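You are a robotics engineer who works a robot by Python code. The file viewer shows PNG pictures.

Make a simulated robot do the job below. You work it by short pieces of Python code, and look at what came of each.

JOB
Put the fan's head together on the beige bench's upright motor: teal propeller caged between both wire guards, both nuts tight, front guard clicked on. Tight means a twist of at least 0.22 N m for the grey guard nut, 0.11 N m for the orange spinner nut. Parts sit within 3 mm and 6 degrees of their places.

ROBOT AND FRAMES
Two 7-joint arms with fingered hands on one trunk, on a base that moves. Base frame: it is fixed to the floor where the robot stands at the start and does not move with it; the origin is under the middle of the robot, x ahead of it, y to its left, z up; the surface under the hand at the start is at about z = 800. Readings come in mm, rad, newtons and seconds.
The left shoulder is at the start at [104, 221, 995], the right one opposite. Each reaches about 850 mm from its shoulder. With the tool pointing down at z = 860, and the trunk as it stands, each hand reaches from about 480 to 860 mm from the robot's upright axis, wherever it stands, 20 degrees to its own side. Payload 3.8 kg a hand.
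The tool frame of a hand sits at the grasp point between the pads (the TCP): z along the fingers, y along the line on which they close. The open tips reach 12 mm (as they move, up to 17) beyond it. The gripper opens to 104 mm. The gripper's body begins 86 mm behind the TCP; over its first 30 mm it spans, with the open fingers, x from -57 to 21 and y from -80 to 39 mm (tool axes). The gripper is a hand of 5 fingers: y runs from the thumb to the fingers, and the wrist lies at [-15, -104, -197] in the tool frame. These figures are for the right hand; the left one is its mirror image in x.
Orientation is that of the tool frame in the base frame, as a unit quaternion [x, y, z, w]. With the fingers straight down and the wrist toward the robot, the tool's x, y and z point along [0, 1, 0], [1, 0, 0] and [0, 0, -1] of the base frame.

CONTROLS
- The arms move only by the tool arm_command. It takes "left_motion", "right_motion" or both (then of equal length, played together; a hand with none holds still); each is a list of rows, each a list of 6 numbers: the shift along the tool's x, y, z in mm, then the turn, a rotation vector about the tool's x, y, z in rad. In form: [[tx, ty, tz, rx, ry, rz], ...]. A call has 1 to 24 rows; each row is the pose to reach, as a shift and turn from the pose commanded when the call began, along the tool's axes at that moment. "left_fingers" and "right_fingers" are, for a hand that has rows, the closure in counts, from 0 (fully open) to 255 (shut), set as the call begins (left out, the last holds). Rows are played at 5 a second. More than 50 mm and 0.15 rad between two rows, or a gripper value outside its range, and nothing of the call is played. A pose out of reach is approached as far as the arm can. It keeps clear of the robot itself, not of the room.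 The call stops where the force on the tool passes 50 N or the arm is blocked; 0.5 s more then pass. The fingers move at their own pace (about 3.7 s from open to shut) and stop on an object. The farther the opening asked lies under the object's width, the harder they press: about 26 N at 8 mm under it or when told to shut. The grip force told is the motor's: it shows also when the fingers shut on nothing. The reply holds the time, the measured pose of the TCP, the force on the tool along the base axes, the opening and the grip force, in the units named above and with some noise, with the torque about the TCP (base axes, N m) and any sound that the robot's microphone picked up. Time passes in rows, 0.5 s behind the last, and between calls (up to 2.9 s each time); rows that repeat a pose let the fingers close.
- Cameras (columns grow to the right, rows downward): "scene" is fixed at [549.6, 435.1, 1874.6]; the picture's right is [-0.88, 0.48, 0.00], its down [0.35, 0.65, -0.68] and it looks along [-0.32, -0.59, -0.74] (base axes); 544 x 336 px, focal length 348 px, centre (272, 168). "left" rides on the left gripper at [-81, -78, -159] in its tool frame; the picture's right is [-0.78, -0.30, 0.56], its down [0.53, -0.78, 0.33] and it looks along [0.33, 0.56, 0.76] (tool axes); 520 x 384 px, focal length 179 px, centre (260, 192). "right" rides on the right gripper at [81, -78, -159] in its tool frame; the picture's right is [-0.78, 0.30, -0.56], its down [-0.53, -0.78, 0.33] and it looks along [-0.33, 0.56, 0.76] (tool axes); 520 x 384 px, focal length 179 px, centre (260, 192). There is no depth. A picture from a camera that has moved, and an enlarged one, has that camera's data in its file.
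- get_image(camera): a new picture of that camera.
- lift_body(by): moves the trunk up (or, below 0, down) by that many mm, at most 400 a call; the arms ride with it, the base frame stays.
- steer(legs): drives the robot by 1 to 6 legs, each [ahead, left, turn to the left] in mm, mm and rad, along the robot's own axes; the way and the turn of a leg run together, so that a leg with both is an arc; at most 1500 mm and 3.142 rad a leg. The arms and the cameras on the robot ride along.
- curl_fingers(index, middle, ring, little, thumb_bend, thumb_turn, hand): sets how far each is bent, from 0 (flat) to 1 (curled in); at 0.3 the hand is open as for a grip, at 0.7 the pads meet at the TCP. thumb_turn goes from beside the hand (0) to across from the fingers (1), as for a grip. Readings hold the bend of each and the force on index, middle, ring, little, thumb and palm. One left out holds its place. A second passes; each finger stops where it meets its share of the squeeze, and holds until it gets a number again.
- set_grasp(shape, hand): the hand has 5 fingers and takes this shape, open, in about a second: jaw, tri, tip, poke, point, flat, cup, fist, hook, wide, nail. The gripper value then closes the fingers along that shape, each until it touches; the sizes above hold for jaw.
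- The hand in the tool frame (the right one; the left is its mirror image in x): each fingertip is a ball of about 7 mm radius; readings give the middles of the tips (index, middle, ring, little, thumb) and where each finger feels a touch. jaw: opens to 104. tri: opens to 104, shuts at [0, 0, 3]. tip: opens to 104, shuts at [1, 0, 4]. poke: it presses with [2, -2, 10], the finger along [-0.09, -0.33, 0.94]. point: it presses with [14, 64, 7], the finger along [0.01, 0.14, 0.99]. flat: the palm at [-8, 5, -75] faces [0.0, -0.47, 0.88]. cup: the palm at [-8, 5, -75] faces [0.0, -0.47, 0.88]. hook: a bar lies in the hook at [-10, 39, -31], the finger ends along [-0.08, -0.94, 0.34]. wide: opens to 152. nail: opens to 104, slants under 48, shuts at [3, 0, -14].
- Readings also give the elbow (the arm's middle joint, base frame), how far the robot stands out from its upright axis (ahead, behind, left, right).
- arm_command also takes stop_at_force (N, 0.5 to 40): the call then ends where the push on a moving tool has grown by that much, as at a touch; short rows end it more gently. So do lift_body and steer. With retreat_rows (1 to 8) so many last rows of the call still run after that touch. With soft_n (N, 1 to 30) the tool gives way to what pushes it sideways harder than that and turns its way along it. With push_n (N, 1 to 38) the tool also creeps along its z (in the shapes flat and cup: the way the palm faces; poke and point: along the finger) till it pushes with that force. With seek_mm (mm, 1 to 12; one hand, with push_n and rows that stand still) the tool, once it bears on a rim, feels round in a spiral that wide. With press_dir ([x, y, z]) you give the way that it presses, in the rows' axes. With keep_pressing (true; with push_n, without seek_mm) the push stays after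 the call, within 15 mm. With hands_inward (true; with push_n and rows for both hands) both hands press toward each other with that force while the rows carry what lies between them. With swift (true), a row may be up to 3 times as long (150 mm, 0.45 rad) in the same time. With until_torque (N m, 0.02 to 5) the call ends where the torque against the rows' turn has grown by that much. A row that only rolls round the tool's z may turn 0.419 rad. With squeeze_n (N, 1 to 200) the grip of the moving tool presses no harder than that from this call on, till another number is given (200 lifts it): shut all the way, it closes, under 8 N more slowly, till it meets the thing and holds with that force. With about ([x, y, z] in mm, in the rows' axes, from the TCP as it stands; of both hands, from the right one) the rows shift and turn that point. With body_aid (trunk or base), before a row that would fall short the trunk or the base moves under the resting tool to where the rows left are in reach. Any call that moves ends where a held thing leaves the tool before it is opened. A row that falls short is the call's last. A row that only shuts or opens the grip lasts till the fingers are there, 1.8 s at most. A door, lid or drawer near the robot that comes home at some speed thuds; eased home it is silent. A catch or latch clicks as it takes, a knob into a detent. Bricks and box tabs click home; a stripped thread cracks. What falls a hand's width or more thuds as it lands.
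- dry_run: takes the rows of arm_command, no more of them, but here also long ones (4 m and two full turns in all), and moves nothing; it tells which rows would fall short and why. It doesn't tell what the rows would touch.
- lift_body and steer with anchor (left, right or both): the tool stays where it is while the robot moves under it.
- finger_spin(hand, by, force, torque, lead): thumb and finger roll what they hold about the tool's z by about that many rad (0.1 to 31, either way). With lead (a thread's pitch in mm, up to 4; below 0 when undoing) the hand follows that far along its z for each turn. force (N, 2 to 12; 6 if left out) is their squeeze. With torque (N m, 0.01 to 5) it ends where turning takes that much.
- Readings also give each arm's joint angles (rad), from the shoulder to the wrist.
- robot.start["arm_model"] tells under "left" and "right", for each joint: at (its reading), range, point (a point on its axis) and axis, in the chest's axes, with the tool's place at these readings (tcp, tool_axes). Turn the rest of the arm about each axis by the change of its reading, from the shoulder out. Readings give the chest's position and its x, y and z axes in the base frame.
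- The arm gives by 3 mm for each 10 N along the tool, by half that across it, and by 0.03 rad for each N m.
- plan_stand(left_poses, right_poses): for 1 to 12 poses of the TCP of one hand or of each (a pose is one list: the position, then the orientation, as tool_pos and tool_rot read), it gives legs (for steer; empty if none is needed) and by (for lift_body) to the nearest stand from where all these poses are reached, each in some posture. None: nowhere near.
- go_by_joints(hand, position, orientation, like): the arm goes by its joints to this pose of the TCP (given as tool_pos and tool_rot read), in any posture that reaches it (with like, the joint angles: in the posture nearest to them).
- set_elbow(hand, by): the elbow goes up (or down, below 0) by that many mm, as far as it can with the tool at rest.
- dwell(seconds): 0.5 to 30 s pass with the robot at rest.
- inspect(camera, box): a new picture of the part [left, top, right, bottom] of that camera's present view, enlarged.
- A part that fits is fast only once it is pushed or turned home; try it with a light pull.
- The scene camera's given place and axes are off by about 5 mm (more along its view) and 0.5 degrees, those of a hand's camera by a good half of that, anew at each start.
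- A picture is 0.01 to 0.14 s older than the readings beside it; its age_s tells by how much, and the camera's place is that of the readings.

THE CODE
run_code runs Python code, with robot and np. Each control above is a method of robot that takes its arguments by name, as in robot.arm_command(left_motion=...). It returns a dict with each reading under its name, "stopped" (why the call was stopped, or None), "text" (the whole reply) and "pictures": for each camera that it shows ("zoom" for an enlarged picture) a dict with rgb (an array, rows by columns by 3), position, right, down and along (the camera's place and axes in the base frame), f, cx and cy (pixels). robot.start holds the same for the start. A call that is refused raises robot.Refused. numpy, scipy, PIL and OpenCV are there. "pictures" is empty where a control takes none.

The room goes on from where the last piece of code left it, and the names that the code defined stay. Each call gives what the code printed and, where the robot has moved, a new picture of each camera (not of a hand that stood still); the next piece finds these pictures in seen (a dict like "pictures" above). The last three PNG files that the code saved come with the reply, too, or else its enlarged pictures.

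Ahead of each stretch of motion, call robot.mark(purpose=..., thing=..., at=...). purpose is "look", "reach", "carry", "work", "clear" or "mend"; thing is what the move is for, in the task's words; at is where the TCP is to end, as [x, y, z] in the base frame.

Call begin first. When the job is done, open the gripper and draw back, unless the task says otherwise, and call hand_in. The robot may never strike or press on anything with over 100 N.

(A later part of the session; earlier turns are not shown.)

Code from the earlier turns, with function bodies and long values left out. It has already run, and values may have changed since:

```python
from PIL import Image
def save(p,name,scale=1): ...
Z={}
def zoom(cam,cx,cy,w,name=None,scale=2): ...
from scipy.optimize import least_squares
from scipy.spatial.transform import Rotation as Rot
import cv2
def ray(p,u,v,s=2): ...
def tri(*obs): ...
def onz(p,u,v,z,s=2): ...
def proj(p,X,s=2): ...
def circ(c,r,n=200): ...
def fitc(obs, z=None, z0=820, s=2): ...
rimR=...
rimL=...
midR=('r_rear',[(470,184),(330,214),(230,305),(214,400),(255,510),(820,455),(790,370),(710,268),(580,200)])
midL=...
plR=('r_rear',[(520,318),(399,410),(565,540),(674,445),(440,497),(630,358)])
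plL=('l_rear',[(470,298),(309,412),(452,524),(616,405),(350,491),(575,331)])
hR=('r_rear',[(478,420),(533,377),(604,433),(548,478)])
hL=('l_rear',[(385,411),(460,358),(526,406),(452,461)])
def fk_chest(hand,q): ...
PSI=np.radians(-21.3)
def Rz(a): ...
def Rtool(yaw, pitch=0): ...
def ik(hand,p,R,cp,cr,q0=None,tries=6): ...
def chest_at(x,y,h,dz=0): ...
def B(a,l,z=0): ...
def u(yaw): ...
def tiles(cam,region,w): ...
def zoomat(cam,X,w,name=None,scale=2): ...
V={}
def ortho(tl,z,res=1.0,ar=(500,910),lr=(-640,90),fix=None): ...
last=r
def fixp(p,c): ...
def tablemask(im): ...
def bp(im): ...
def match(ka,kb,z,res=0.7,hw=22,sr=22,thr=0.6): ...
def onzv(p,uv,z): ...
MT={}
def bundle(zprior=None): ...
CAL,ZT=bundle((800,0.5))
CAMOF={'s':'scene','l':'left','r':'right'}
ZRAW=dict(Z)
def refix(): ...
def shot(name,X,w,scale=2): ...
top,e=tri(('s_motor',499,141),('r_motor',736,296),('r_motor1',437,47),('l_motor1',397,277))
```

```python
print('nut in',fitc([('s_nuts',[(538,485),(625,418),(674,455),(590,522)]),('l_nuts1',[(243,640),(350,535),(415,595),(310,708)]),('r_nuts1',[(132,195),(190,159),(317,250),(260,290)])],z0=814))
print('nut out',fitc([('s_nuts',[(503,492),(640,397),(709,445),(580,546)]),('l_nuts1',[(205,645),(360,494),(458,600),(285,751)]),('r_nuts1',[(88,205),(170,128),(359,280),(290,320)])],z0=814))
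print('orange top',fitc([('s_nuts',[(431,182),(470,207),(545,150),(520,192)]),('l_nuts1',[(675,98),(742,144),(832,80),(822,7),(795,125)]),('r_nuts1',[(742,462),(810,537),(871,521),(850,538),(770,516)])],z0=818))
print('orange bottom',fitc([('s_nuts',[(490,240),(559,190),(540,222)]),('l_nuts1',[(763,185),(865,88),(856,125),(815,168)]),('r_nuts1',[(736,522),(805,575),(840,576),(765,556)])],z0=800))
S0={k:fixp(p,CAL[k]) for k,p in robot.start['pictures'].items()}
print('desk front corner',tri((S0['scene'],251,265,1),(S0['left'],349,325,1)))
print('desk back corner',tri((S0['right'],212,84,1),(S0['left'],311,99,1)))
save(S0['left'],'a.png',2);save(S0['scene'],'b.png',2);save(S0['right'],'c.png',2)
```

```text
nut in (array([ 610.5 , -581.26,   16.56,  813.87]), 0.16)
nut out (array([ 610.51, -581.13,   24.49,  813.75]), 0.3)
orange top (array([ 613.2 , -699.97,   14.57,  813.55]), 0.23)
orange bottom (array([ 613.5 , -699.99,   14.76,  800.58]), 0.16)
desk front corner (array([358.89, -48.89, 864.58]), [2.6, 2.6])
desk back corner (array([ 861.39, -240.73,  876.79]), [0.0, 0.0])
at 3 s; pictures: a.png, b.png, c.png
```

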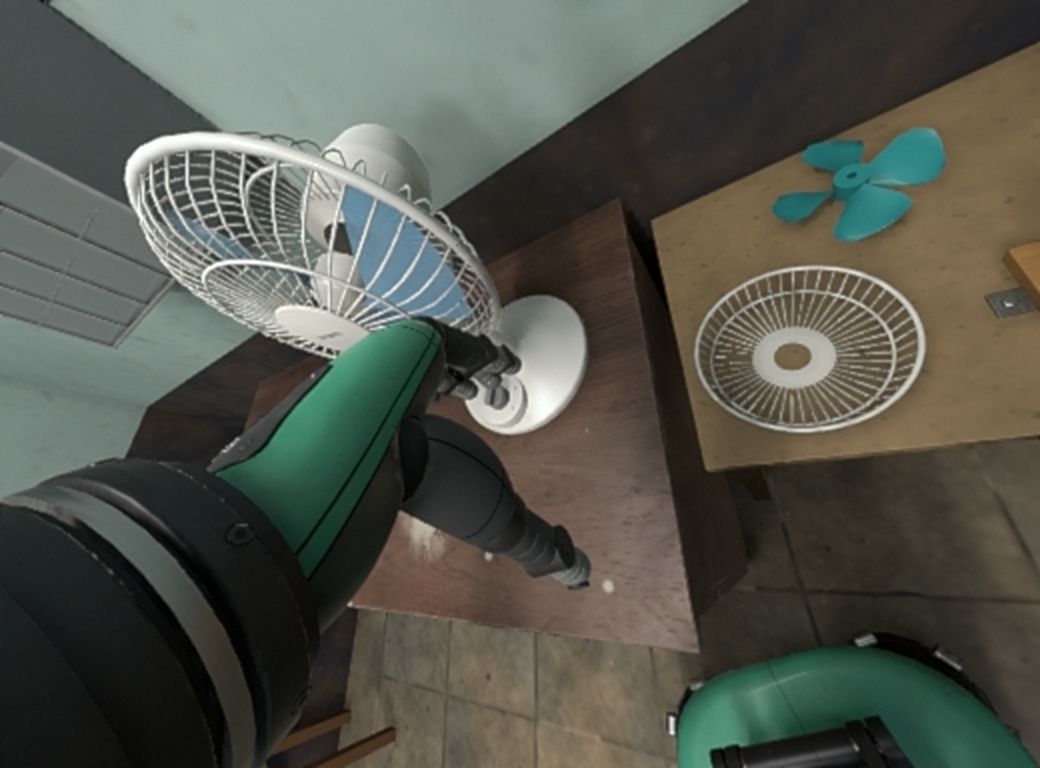

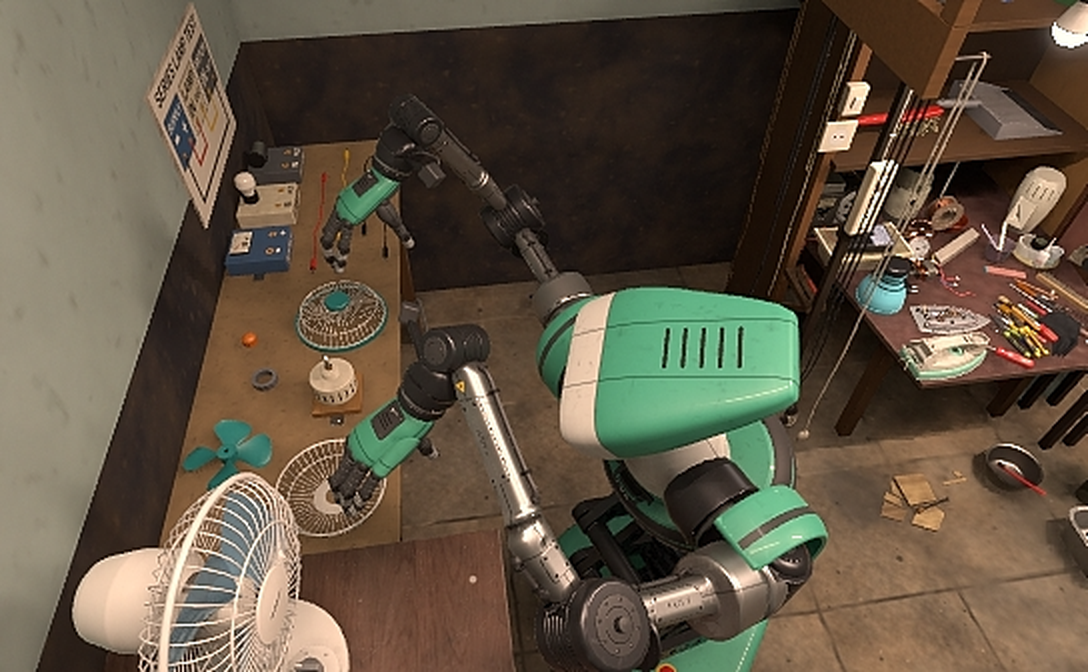

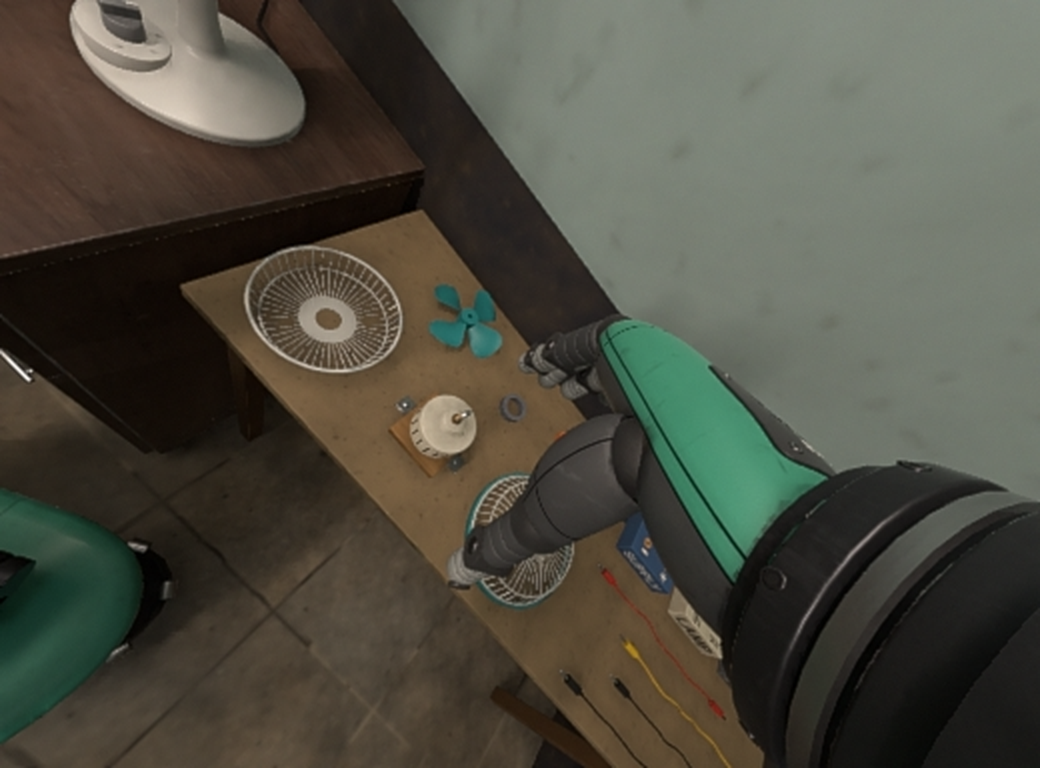

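```python
def toB(X): return Rz(-PSI)@np.array(X)
c,e=tri((S0['scene'],272,605,2),(S0['left'],322,328,2));print('fan cap',toB(c),e)
c,e=tri((S0['right'],245,146,2),(S0['left'],587,350,2));print('fan foot right',toB(c),e)
M=np.array([496.7,-475.3]);G=np.array([565.9,-272.0]);N1=np.array([610.5,-581.2]);N2=np.array([613.3,-700.0]);P=np.array([708.1,-436.0]);F=np.array([427.1,-675.2])
H0=-21.0
CMD={h:(np.array(last[h+'_tool_pos'],float),Rot.from_quat(last[h+'_tool_rot']).as_matrix()) for h in('left','right')}
def meas(h,r=None):
    r=r or last
    return np.array(r[h+'_tool_pos'],float),Rot.from_quat(r[h+'_tool_rot']).as_matrix()
from scipy.spatial.transform import Slerp
from scipy.ndimage import gaussian_filter1d
def path(h,wps,step=42,rstep=0.13,n=None,round_=25,start=None):
    p0,R0_=start or CMD[h]
    Ps=np.array([p0]+[np.array(w[0],float) for w in wps]);Rs=Rot.from_matrix([R0_]+[w[1] for w in wps])
    d=np.maximum(np.linalg.norm(np.diff(Ps,axis=0),axis=1)/step,(Rs[:-1].inv()*Rs[1:]).magnitude()/rstep)+1e-6
    s=np.r_[0,np.cumsum(d)];K=600;ss=np.linspace(0,s[-1],K)
    X=np.c_[np.stack([np.interp(ss,s,Ps[:,i]) for i in range(3)],1),(Rs[0].inv()*Slerp(s,Rs)(ss)).as_rotvec()]
    sig=min(round_/step/s[-1]*K/2,K/8)
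    if round_ and len(wps)>1:
        Xe=np.r_[2*X[0]-X[:0:-1],X,2*X[-1]-X[-2::-1]];X=gaussian_filter1d(Xe,sig,axis=0)[K-1:2*K-1]
    if n is None: n=max(2,int(np.ceil(s[-1]+1.6)))
    k=np.arange(n);v=np.minimum(1,np.minimum((k+1)/2.3,(n-k)/2.6));t=np.cumsum(v)/v.sum()*s[-1]
    Y=np.stack([np.interp(t,ss,X[:,i]) for i in range(6)],1)
    rows=np.c_[(Y[:,:3]-p0)@R0_,Y[:,3:]]
    return [[round(float(a),4) for a in r] for r in rows]
def gap2c(g): return int(round(np.clip(255*(1-g/104),0,255)))
def brief(r,hands):
    print('t',r['t'],'stopped',r['stopped'])
    for h in hands:
        print(h,'pos',r[h+'_tool_pos'],'F',r[h+'_ft_force'],'T',r[h+'_wrist_torque'],'gap',r[h+'_finger_gap'],'grip',r[h+'_gripper_force'],'ff',r[h+'_finger forces'])
        print('   tips',r[h+'_fingertips'],'q',r[h+'_joint angles'],'elbow',toB(r[h+'_elbow']))
    known=set(robot.start.keys())
    for ln in r['text'].split('\n'):
        if ln.split(':')[0] not in known: print('  >',ln)
def cmd(left=None,right=None,lf=None,rf=None,resync=False,**kw):
    global last
    a=dict(kw)
    if left is not None: a['left_motion']=left
    if right is not None: a['right_motion']=right
    if lf is not None: a['left_fingers']=lf
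    if rf is not None: a['right_fingers']=rf
    r=robot.arm_command(**a);last=r;hs=[]
    for h,rows in(('left',left),('right',right)):
        if rows is None: continue
        hs.append(h)
        if r['stopped'] or resync or 'push_n' in kw or 'soft_n' in kw: CMD[h]=meas(h,r)
        else:
            p,R=CMD[h];e=np.array(rows[-1]);CMD[h]=(p+R@e[:3],R@Rot.from_rotvec(e[3:]).as_matrix())
            pm,Rm=meas(h,r);print(h,'err',pm-CMD[h][0],Rot.from_matrix(Rm@CMD[h][1].T).as_rotvec()*1000)
    brief(r,hs);return r
def do(name,h,**kw):
    global last
    r=getattr(robot,name)(**kw);last=r;brief(r,[h]);return r
GY=H0+38;GP=27
Rg=Rtool(GY,GP)
tipG=np.array([*(G-83.7*u(GY)),824.3]);pG=tipG-Rg[:,2]*3.5
preG=pG-Rg[:,2]*55
Lsb=(B(650,-90,1045),Rtool(H0-40))
rowsL=path('left',[Lsb]);rowsR=path('right',[(preG+[0,0,45]-np.r_[u(GY)*50,0],Rg),(preG,Rg)])
print(len(rowsL),len(rowsR),pG,preG)
print(robot.dry_run(left_motion=rowsL)['text'])
print(robot.dry_run(right_motion=rowsR)['text'])
cp=np.array(last['chest position']);cr=np.array(last['chest axes']).T
qn=[1.4,0.7,-1.0,1.8,1.2,-1,0.3]
print(ik('right',pG,Rg,cp,cr,qn,1),ik('right',pG+np.r_[M-G,70],Rg,cp,cr,qn,1),ik('right',pG+np.r_[M-G,140],Rg,cp,cr,qn,1),ik('left',*Lsb,cp,cr,qn,1),sep='\n')
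```

```text
fan cap [ 596.6   278.84 1141.84] [1.4, 1.4]
fan foot right [656.65 157.29 879.98] [4.7, 4.7]
9 18 [ 484.34 -296.94  827.42] [ 460.46 -304.24  876.42]
every row is in reach
left fingertips at the last pose, as now bent (base frame): [[594.0, -375.0, 1043.0], [609.0, -367.0, 1042.0], [625.0, -360.0, 1046.0], [636.0, -350.0, 1065.0], [542.0, -269.0, 1044.0]]
right hand would fall short: row 16, 17, 18 (row 16: joint 2 at its end (1 is at the shoulder); short by 36.0 mm and 0.035 rad; another posture of the arm reaches the last pose; with body_aid the robot looks for a place from which the rows are in reach)
right fingertips at the last pose, as now bent (base frame): [[510.0, -284.0, 901.0], [516.0, -299.0, 900.0], [519.0, -316.0, 904.0], [514.0, -334.0, 920.0], [412.0, -320.0, 849.0]]
(array([ 1.51,  0.34, -1.36,  2.05,  0.32, -1.17,  1.07]), 0.0027469264265406667, 0.45897838904104793)
(array([ 1.46,  1.11, -0.99,  2.39,  0.9 , -0.89,  0.72]), 0.03051013222606182, 0.12159723463372218)
(array([ 1.72,  1.09, -1.02,  2.33,  1.13, -0.98,  0.69]), 0.022553616431663294, 0.17878118923076558)
(array([ 2.22,  0.83, -1.28,  1.5 ,  1.73, -1.46,  0.06]), 0.00544980870683199, 0.5499901337073085)
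at 3 s; pictures: scene
```

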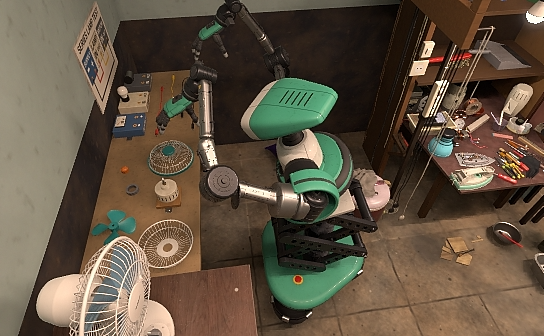

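```python
def fl(v): return [round(float(a),4) for a in v]
GY=H0+45
Rg=Rtool(GY,GP)
tipG=np.array([*(G-83.7*u(GY)),824.3]);pG=tipG-Rg[:,2]*3.5
preG=pG-Rg[:,2]*50
mid=B(480,-300,1020);Rmid=Rtool(H0+30,18)
q,e,mg=ik('right',mid,Rmid,cp,cr,qn,1);print(q,e,mg)
robot.mark(purpose='reach',thing='teal propeller',at=fl(Lsb[0]))
cmd(left=rowsL)
robot.mark(purpose='reach',thing='rear wire guard',at=fl(pG))
do('set_grasp','right',shape='tri',hand='right')
do('go_by_joints','right',hand='right',position=fl(mid),orientation=fl(Rot.from_matrix(Rmid).as_quat()),like=fl(q))
CMD['right']=meas('right');print(CMD['right'][0]-mid,Rot.from_matrix(CMD['right'][1]@Rmid.T).as_rotvec()*1000,last['chest position'])
```

```text
[ 2.19  0.96 -1.11  2.41  1.39 -1.37  1.02] 0.03738457615544632 0.10007640236402837
left err [-1.41 -2.03  0.2 ] [-1.44 -2.44  3.26]
t 5.1 stopped None
left pos [571.5, -322.0, 1045.2] F [-0.2, -0.2, -0.8] T [0.01, -0.01, 0.0] gap 103.6 grip 0.0 ff [0.1, 0.0, 0.1, 0.1, 0.0, 0.0]
   tips [[-6.6, 58.1, 2.9], [10.8, 59.4, 4.0], [27.3, 59.8, 0.7], [43.1, 57.6, -18.7], [0.5, -58.9, 1.7]] q [2.061, 0.775, -1.037, 1.511, 1.6, -1.569, 0.079] elbow [ 371.99  151.47 1043.4 ]
  > left joints allow a turn about the tool's z of: [1.222, -2.443]
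t 6.0 stopped None
right pos [148.4, -802.0, 1141.3] F [-0.3, 0.7, -0.4] T [0.02, -0.03, 0.0] gap 102.3 grip 0.0 ff [0.1, 0.0, 0.0, 0.0, 0.0, 0.1]
   tips [[7.6, 58.0, 3.3], [-8.7, 59.6, 3.7], [-25.3, -7.3, -52.4], [-35.6, -8.9, -55.1], [-0.3, -58.9, 1.9]] q [0.75, 1.737, 0.614, 1.731, 1.803, -1.909, 0.271] elbow [ 151.7  -761.83 1062.6 ]
t 9.1 stopped None
right pos [338.0, -453.2, 1020.1] F [0.7, -0.4, -0.1] T [-0.01, 0.02, -0.02] gap 102.1 grip 0.0 ff [0.1, 0.1, 0.1, 0.0, 0.0, 0.1]
   tips [[7.6, 58.0, 3.3], [-8.7, 59.6, 3.7], [-25.5, -6.8, -54.9], [-36.3, -9.0, -60.7], [1.4, -59.9, 1.3]] q [2.136, 0.946, -1.065, 2.416, 1.372, -1.398, 1.028] elbow [ 338.7  -698.05 1054.  ]
[-0.24  0.67  0.1 ] [ 4.64 -1.78 -4.39] [15.6, -282.8, 1008.9]
at 9 s; pictures: scene, right, left
```

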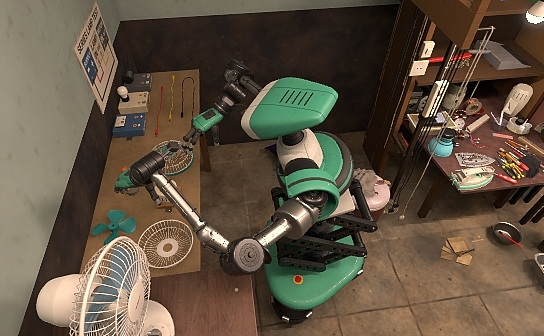

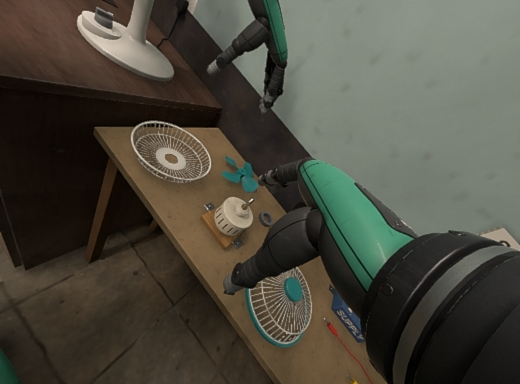

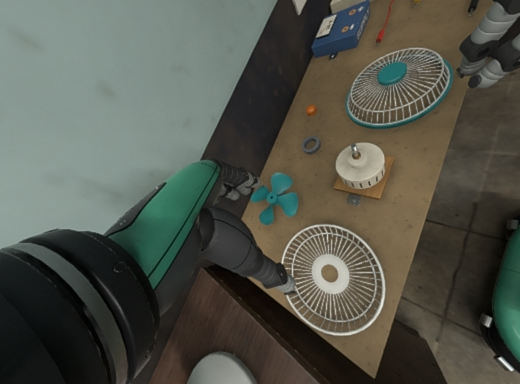

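```python
V['r2']=('right',tiles('right',[90,120,310,330],90))
V['l2']=('left',tiles('left',[240,40,480,380],104))
def addviews(keys,refs=('s1','l1','r0')):
    global CAL,ZT
    for k in keys:
        for rf in refs: MT[(rf,k)]=match(rf,k,ZT,sr=10)
    CAL,ZT=bundle((800,0.5));refix()
addviews(['r2','l2'])
def parts():
    global M,G,N1,N2,P,F
    M=tri(('s_motor',499,141),('r_motor',736,296),('r_motor1',437,47),('l_motor1',397,277))[0][:2]+[-.15,-.15]
    G=fitc([hR,hL])[0][:2]
    N1=fitc([('s_nuts',[(538,485),(625,418),(674,455),(590,522)]),('l_nuts1',[(243,640),(350,535),(415,595),(310,708)]),('r_nuts1',[(132,195),(190,159),(317,250),(260,290)])],z0=814)[0][:2]
    N2=fitc([('s_nuts',[(431,182),(470,207),(545,150),(520,192)]),('l_nuts1',[(675,98),(742,144),(832,80),(822,7),(795,125)]),('r_nuts1',[(742,462),(810,537),(871,521),(850,538),(770,516)])],z0=818)[0][:2]
    P=tri(('s_rear',320,256),('r_prop',535,340),('l_prop',481,363))[0][:2]
    F=fitc([('s_front',[(565,101),(262,310),(470,462),(779,240),(690,392),(335,430)]),('l_front1',[(570,120),(235,400),(530,640),(886,360),(750,580),(340,582)])],z0=835)[0][:2]
    print(M,G,N1,N2,P,F)
parts()
```

```text
s1 r0 145 [0.07 0.11] [-0.03 -0.02]
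s1 l0 34 [0.05 0.04] [-0.07  0.05]
s1 r1 317 [0.06 0.06] [0. 0.]
s1 l1 341 [0.06 0.07] [0.01 0.  ]
r0 l0 141 [0.05 0.08] [0.01 0.01]
r0 l1 149 [0.07 0.1 ] [ 0.01 -0.01]
r1 l1 355 [0.06 0.07] [ 0.   -0.02]
r0 r1 120 [0.09 0.1 ] [-0.01 -0.06]
s1 r2 70 [0.1  0.09] [ 0.06 -0.03]
l1 r2 66 [0.13 0.13] [ 0.12 -0.03]
r0 r2 162 [0.09 0.13] [ 0.01 -0.09]
s1 l2 361 [0.06 0.07] [ 0.   -0.01]
l1 l2 337 [0.06 0.07] [ 0. -0.]
r0 l2 158 [0.07 0.09] [-0.  0.]
left [-3.4   2.78  0.72] [ 1.24 -1.21  0.41] sd [0.3  0.29 0.35] [0.33 0.3  0.37]
right [ 0.79 -0.2   1.1 ] [  1.42   3.54 -10.84] sd [0.38 0.27 0.33] [0.33 0.3  0.35]
scene [ 3.28  1.19 10.52] [-0.01 -0.58 -5.01] sd [0.5  0.44 0.66] [0.19 0.34 0.31]
z 799.2424472013508 0.39935800676769695
l0 [-0.04  0.18  0.27] [-0.08 -0.47  0.68]
l1 [ 0.18  0.15 -0.06] [-0.42  0.74 -0.23]
l2 [-0.16 -0.31 -0.21] [ 0.5  -0.27 -0.45]
r0 [-0.4  -0.24 -0.7 ] [ 0.13 -0.06  0.36]
r1 [-0.21 -0.09  0.2 ] [ 0.52 -0.5   0.37]
r2 [0.61 0.33 0.51] [-0.64  0.58 -0.79]
[ 497.34 -472.63] [ 566.76 -269.48] [ 611.51 -578.21] [ 614.58 -697.06] [ 709.   -433.23] [ 428.17 -672.38]
at 9 s; pictures: 116_zoom.png, 117_zoom.png, 118_zoom.png
```

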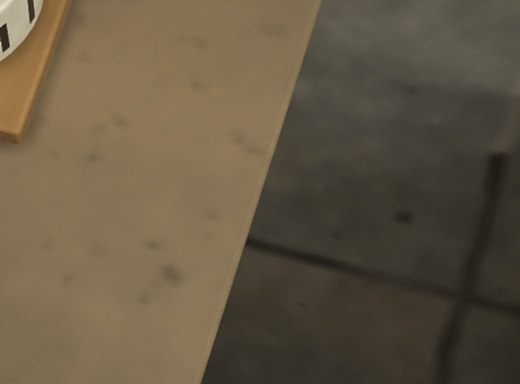

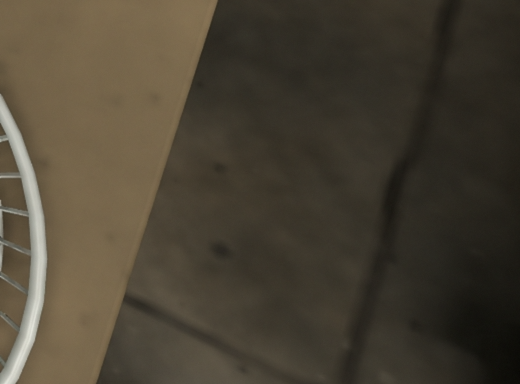

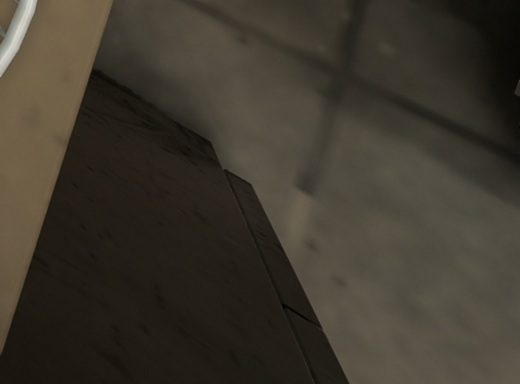

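```python
tipG=np.array([*(G-83.7*u(GY)),824.0]);pG=tipG-Rg[:,2]*3.5
preG=pG-Rg[:,2]*40
CMD['right']=(mid,Rmid)
rows=path('right',[(pG-Rg[:,2]*85,Rg),(preG,Rg)],step=34)
print(len(rows),robot.dry_run(right_motion=rows)['text'])
r=cmd(right=rows,rf=gap2c(23))
shot('r_g',pG,160);shot('l_g',pG,160)
```

```text
10 every row is in reach
right fingertips at the last pose, as now bent (base frame): [[518.0, -283.0, 886.0], [526.0, -298.0, 886.0], [454.0, -347.0, 909.0], [454.0, -359.0, 913.0], [424.0, -333.0, 834.0]]
right err [ 1.05  0.26 -0.46] [-0.53 -1.97  0.17]
t 11.9 stopped None
right pos [473.3, -311.3, 862.3] F [0.0, 0.5, -0.1] T [0.0, 0.0, -0.03] gap 23.4 grip 0.0 ff [0.0, 0.1, 0.0, 0.1, 0.0, 0.0]
   tips [[8.2, 18.3, 3.8], [-7.9, 18.6, 4.7], [-24.2, -7.2, -55.7], [-36.8, -9.2, -62.1], [-0.6, -19.0, 2.4]] q [1.785, 0.482, -1.471, 2.121, 0.555, -0.983, 1.107] elbow [ 424.54 -586.77  961.3 ]
  > right joints allow a turn about the tool's z of: [2.094, -0.698]
at 12 s; pictures: scene, right, r_g.png, l_g.png
```

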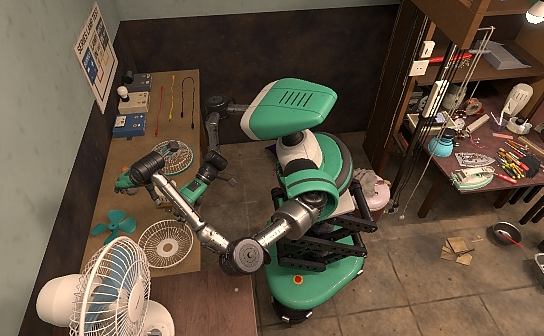

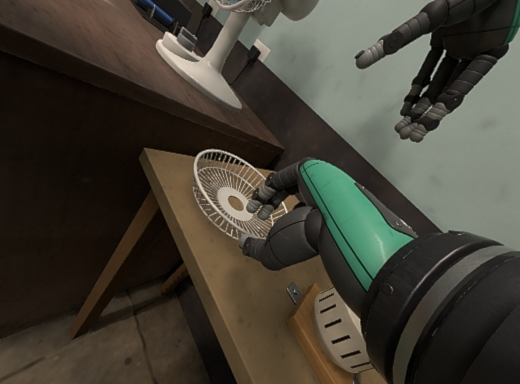

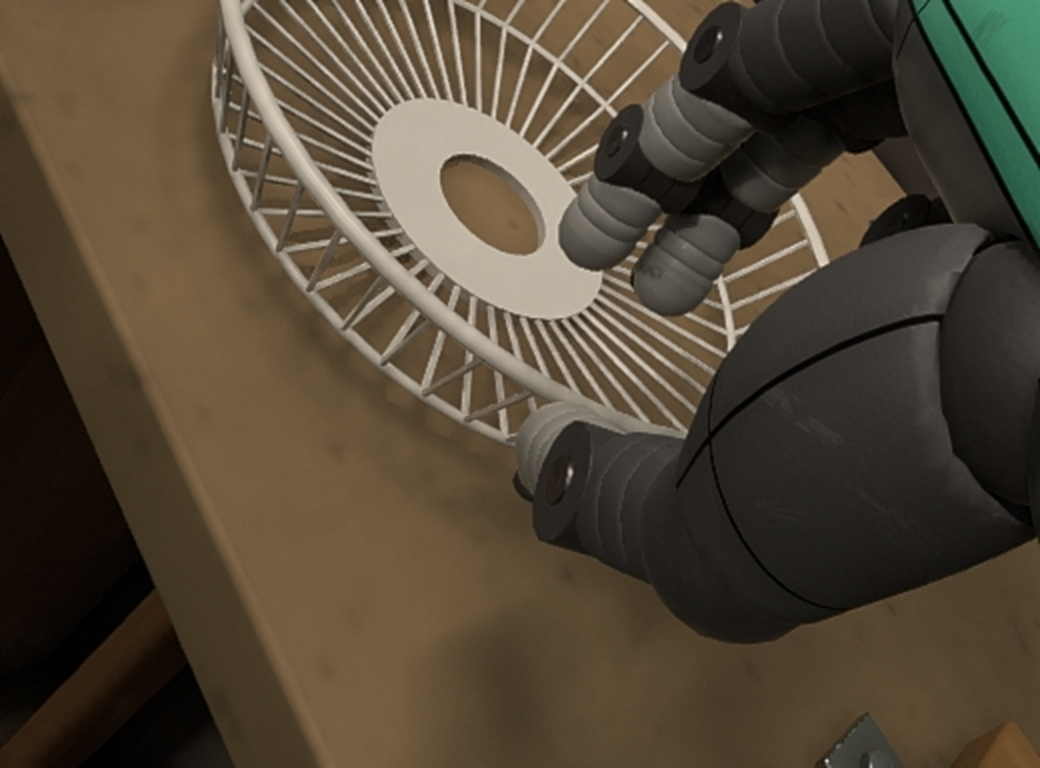

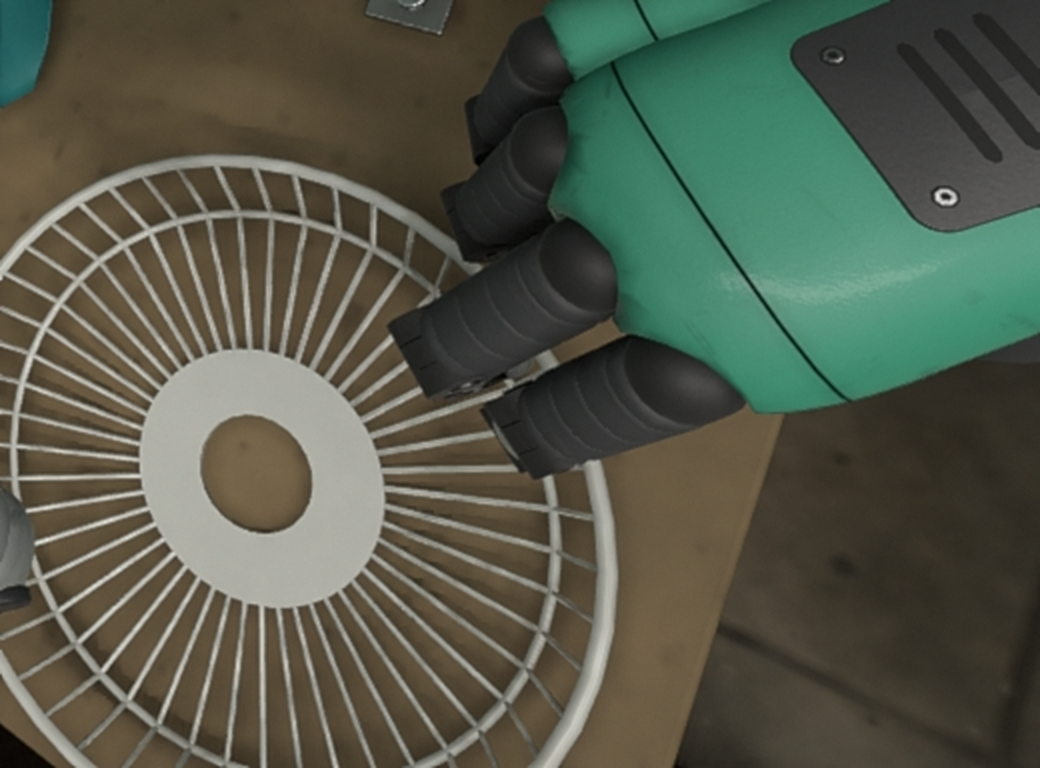

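```python
pm,Rm=meas('right')
def ontool(pic,uu,vv,x,h='right'):
    pm,Rm=meas(h);o,d=ray(pic,uu,vv);o=Rm.T@(o-pm);d=Rm.T@d;return o+d*(x-o[0])/d[0]
for nm,uu,vv,x in[('thumb tip',552,440,-0.6),('thumb IP',560,480,8),('thumb MCP',740,560,0),('thumb outline',720,640,0),('index tip',597,232,8.2),('index DIP',620,142,15),('index PIP',712,42,16),('mid tip',673,277,-7.9)]:
    t=ontool('r_g',uu,vv,x);print(nm,t,(pG+Rg@t)[2])
```

```text
thumb tip [ -0.6  -14.65  14.29] 807.740971878612
thumb IP [  8.   -28.42 -11.25] 824.2413863963678
thumb MCP [  0.   -38.09 -46.25] 851.0349874074004
thumb outline [  0.   -47.14 -46.46] 847.1118814433341
index tip [ 8.2  20.1   8.64] 828.5479600547519
index DIP [15.   31.46 -1.91] 843.1053295573033
index PIP [ 16.    42.48 -24.52] 868.2496203403649
mid tip [-7.9  19.64  6.41] 830.3223879090106
at 12 s; pictures: none, as the robot has not moved
```

```python
pG2=pG+np.array([-0.8,-0.2,0.4])
r=cmd(right=path('right',[(pG2,Rg)],n=5),stop_at_force=5)
if not r['stopped']:
    r=cmd(right=[[0]*6],rf=255)
shot('r_g',pG,160);shot('l_g',[*G,820],160)
```

```text
right err [ 0.06 -0.33  0.18] [-0.53 -1.97  0.17]
t 14.0 stopped None
right pos [488.1, -304.7, 827.7] F [-0.5, -0.4, -0.2] T [0.0, -0.01, -0.03] gap 23.4 grip 0.1 ff [0.0, 0.0, 0.0, 0.1, 0.1, 0.0]
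   tips [[8.2, 18.3, 3.8], [-7.9, 18.6, 4.7], [-24.2, -7.2, -55.7], [-36.8, -9.2, -62.1], [-0.6, -19.0, 2.4]] q [1.724, 0.44, -1.522, 2.046, 0.456, -0.932, 1.127] elbow [ 428.88 -575.31  944.6 ]
  > right joints allow a turn about the tool's z of: [2.094, -0.698]
right err [-0.04  0.17  0.48] [-0.92 -1.72  1.23]
t 16.0 stopped None
right pos [488.0, -304.2, 828.0] F [-0.5, 0.5, 1.0] T [-0.06, 0.02, 0.04] gap 0.0 grip 26.0 ff [12.1, 13.2, 0.1, 0.1, 23.2, 0.1]
   tips [[2.0, 5.7, 3.7], [-9.2, 3.6, 4.7], [-24.8, -7.1, -60.1], [-35.9, -8.2, -66.0], [-0.2, -6.4, 3.2]] q [1.724, 0.44, -1.522, 2.046, 0.456, -0.932, 1.127] elbow [ 428.88 -575.31  944.6 ]
  > left_mean force: [-0.03, -0.02, 0.26]
  > right_mean force: [-0.14, 0.04, 0.17]
  > right_touch: [[3.4, 2.2, 2.3], [-9.4, -0.9, 4.5], -, -, [-1.1, -0.8, 3.1]]
  > right joints allow a turn about the tool's z of: [2.094, -0.698]
at 16 s; pictures: scene, right, r_g.png, l_g.png
```

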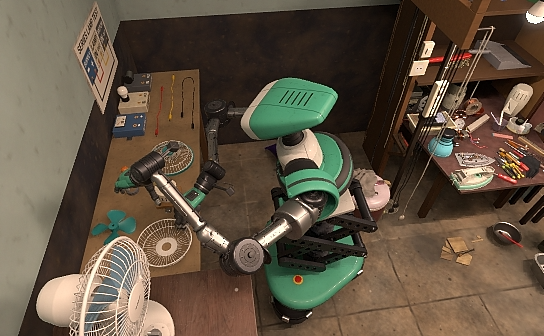

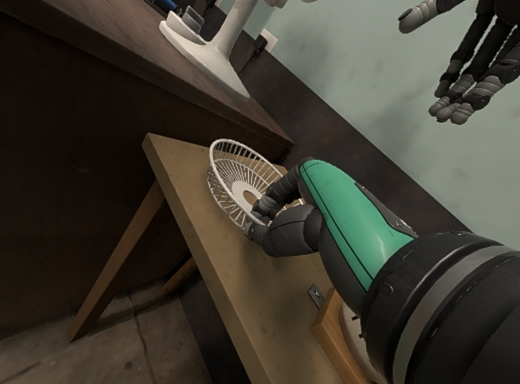

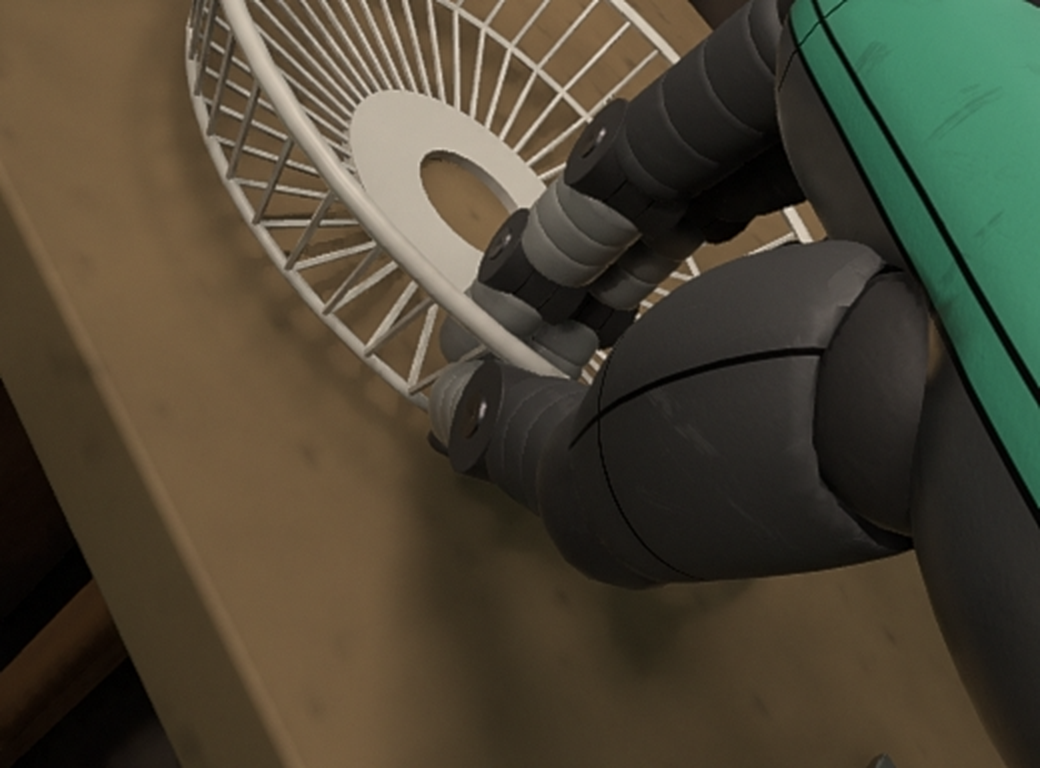

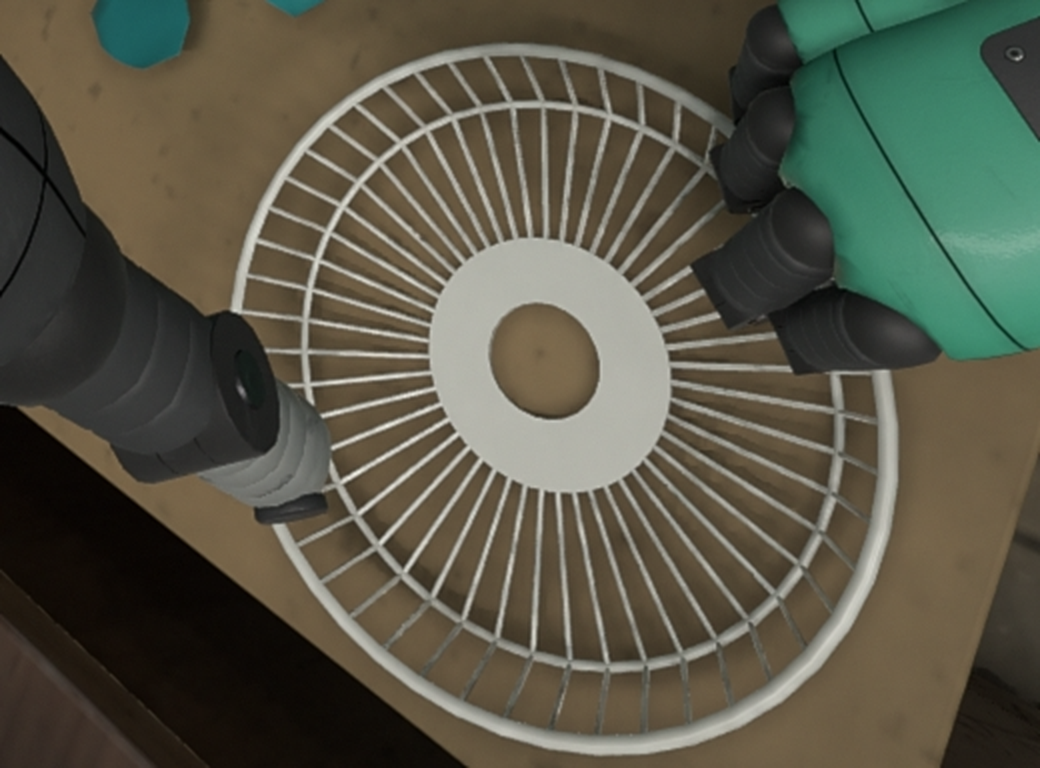

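```python
robot.mark(purpose='carry',thing='rear wire guard',at=fl(pG+np.r_[M-G,70]))
p0,R_=CMD['right']
r=cmd(right=path('right',[(p0+[0,0,50],R_),(p0+np.r_[(M-G)*0.22,115],R_)],step=20))
c0=np.r_[G+(M-G)*0.22,820+115]
shot('r_g',c0,130);shot('l_g',c0,230);shot('s_g',c0,110)
```

```text
right err [ 0.83 -0.34  0.88] [-1.24  1.36 -0.27]
t 18.2 stopped None
right pos [473.6, -349.4, 943.4] F [0.3, -0.2, -0.9] T [-0.02, 0.05, 0.0] gap 0.0 grip 26.0 ff [11.2, 15.1, 0.0, 0.0, 25.7, 0.0]
   tips [[7.1, 6.1, 4.1], [-8.1, 5.9, 4.7], [-24.8, -3.8, -66.1], [-36.9, -5.3, -70.8], [-3.4, -5.4, 2.1]] q [1.934, 0.585, -1.349, 2.121, 0.864, -0.984, 0.958] elbow [ 415.89 -614.4  1006.7 ]
  > right_touch: [[7.7, 3.2, 1.0], [-9.6, 2.7, 4.1], -, -, [-3.5, -1.2, 4.2]]
  > right joints allow a turn about the tool's z of: [2.269, -3.491]
at 18 s; pictures: scene, right, r_g.png, l_g.png, s_g.png
```

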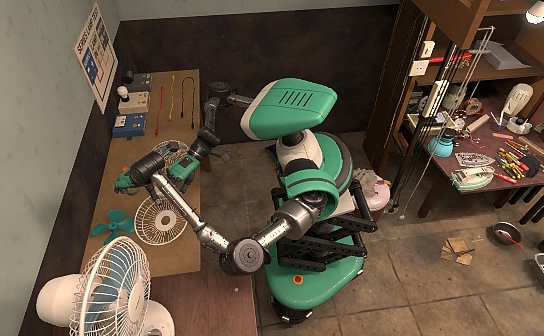

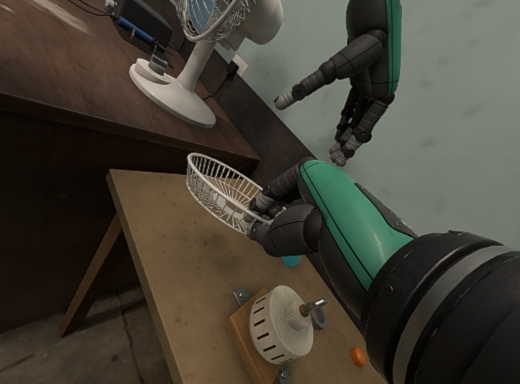

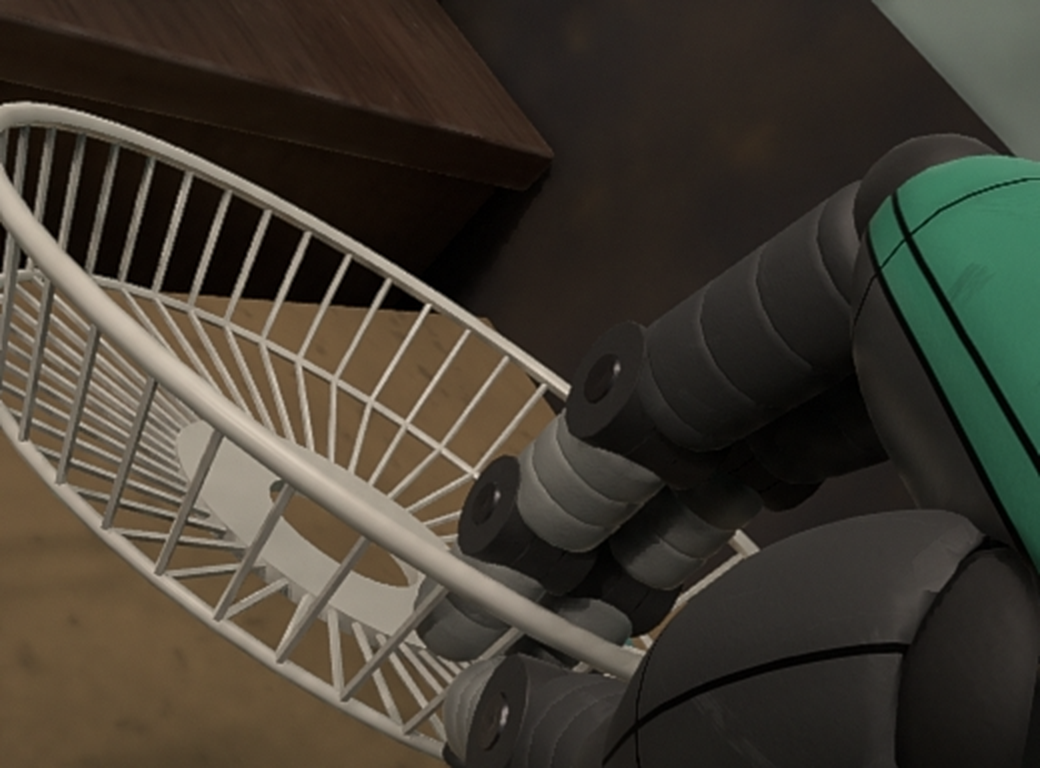

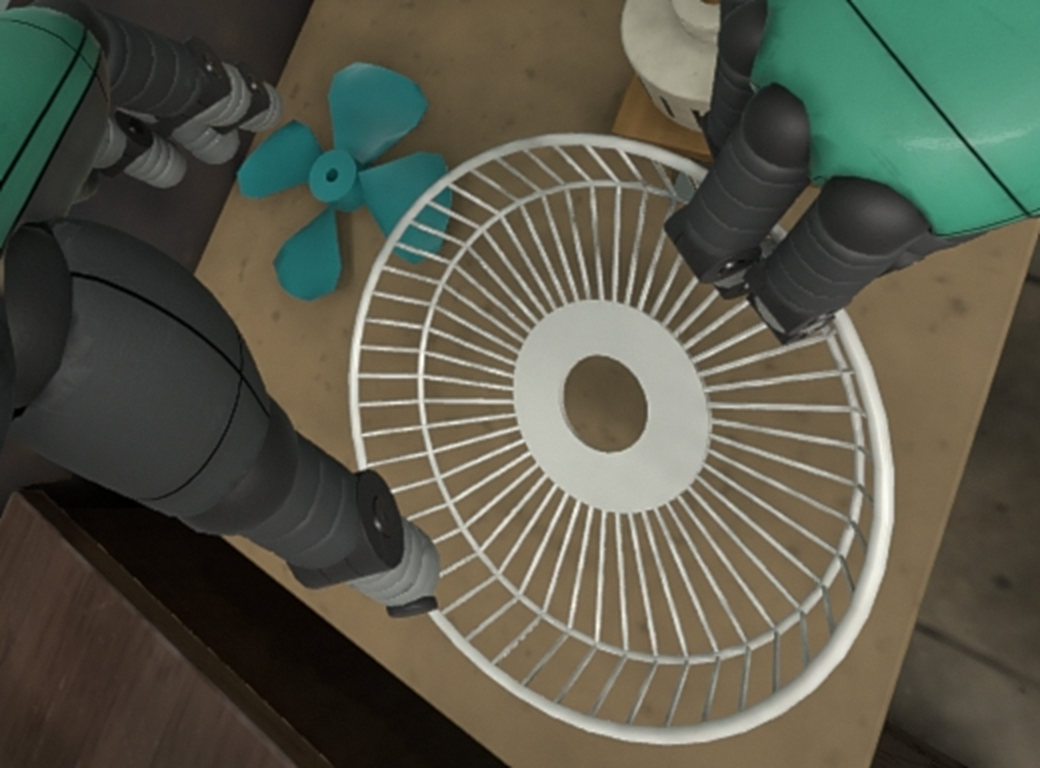

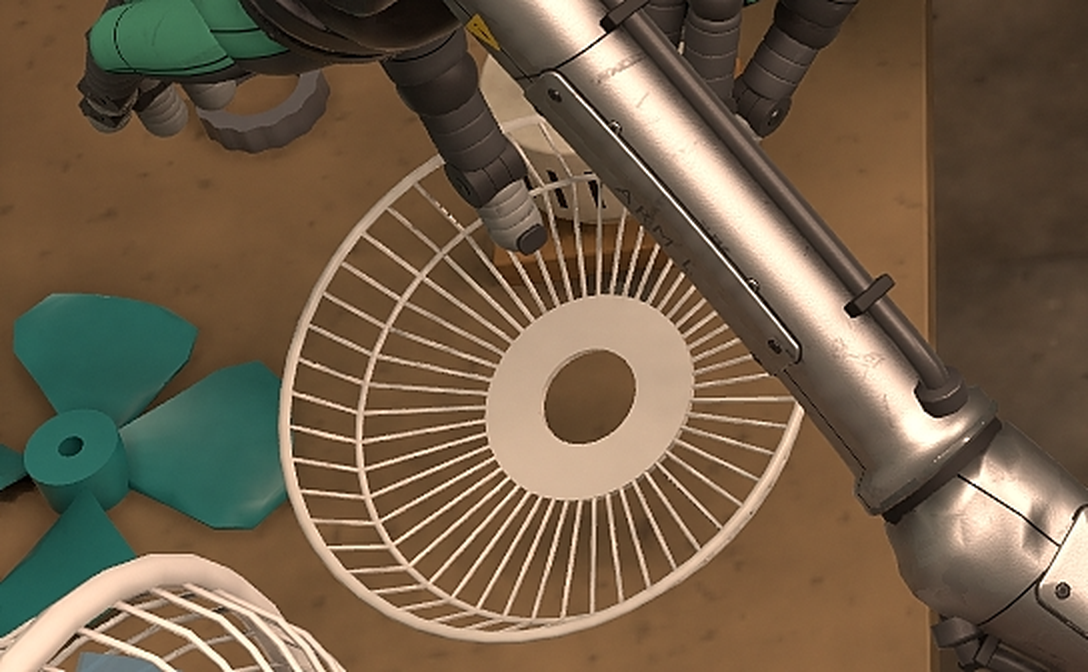

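```python
def nrm(a,b): n=np.array([a,b,1.]);return n/np.linalg.norm(n)
def circ3(c,n,r,h=0,k=720):
    e1=np.cross([0,1,0],n);e1/=np.linalg.norm(e1);e2=np.cross(n,e1);t=np.linspace(0,2*np.pi,k,endpoint=False)
    return np.array(c)+h*n+r*(np.outer(np.cos(t),e1)+np.outer(np.sin(t),e2))
def fitpose(obs,x0,tiltprior=None):
    # obs: (pic, r, h, pts)
    def res(x):
        n=nrm(x[3],x[4]);o=[]
        for pic,r,h,pts in obs:
            p=Z[pic];C=proj(p,circ3(x[:3],n,r,h));pts=np.array(pts,float)
            i=((pts[:,None]-C[None])**2).sum(-1).argmin(1);T=C[(i+1)%len(C)]-C[i-1];T/=np.linalg.norm(T,axis=1)[:,None]
            d=pts-C[i];o.append((d[:,0]*T[:,1]-d[:,1]*T[:,0])*((x[:3]-p['position'])@p['along'])/p['f']/2)
        if tiltprior: o.append(np.array(x[3:5])*tiltprior)
        return np.concatenate(o)
    r=least_squares(res,x0,loss='soft_l1',f_scale=0.5,x_scale=[1,1,1,.01,.01])
    return r.x,float(np.sqrt(np.mean(r.fun**2)))
def overlay(pic,curves,name=None,pts=None):
    p=Z[pic];im=cv2.resize(np.asarray(p['rgb']).astype(np.uint8),None,fx=2,fy=2,interpolation=cv2.INTER_CUBIC)
    for i,C in enumerate(curves):
        cv2.polylines(im,[np.round((proj(p,C)-.5)*16).astype(np.int32)],True,[(255,0,0),(0,255,0),(0,120,255),(255,255,0),(255,0,255)][i%5],1,cv2.LINE_AA,4)
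    if pts is not None:
        for q in pts: cv2.circle(im,(int(q[0]),int(q[1])),2,(255,255,0),-1)
    Image.fromarray(im).save((name or pic+'_o')+'.png')
RIM=(89.5,33.4);MID=(77.6,6.0);PL=(36.0,0);HO=(16.5,0)
obs=[('l_g',*RIM,[(575,139),(450,180),(375,280),(354,385),(500,668),(670,737),(790,692),(860,598),(884,480),(868,385)]),
('l_g',*MID,[(592,184),(480,235),(421,378),(480,553),(690,659),(822,585),(862,445)]),
('l_g',*PL,[(602,299),(513,395),(622,513),(712,415)]),
('s_g',*RIM,[(412,180),(325,282),(285,420),(332,560),(500,636),(650,594),(760,490)]),
('s_g',*PL,[(605,294),(486,410),(570,499),(694,385)]),
('r_g',*RIM,[(30,113),(230,190),(430,297),(550,378),(100,305),(300,470),(560,630)])]
xg,e=fitpose(obs,np.r_[c0[:2],900,0.1,0.1]);print(xg,e,np.degrees(np.arccos(nrm(*xg[3:])[2])))
pm,Rm=meas('right');print('in tool',Rm.T@(xg[:3]-pm),Rm.T@nrm(*xg[3:]),' nominal',Rg.T@(np.r_[G,804]-pG),Rg.T@[0,0,1])
def gcurves(x): return [circ3(x[:3],nrm(*x[3:]),*c) for c in(RIM,MID,PL,HO)]
overlay('l_g',gcurves(xg));overlay('r_g',gcurves(xg))
```

```text
[ 539.91 -311.05  893.24    0.26    0.19] 0.6084811742441105 17.930943803662
in tool [ 8.11 45.24 79.19] [ 0.06  0.7  -0.71]  nominal [ 0.   65.5  59.32] [ 0.    0.45 -0.89]
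at 18 s; pictures: l_g_o.png, r_g_o.png
```

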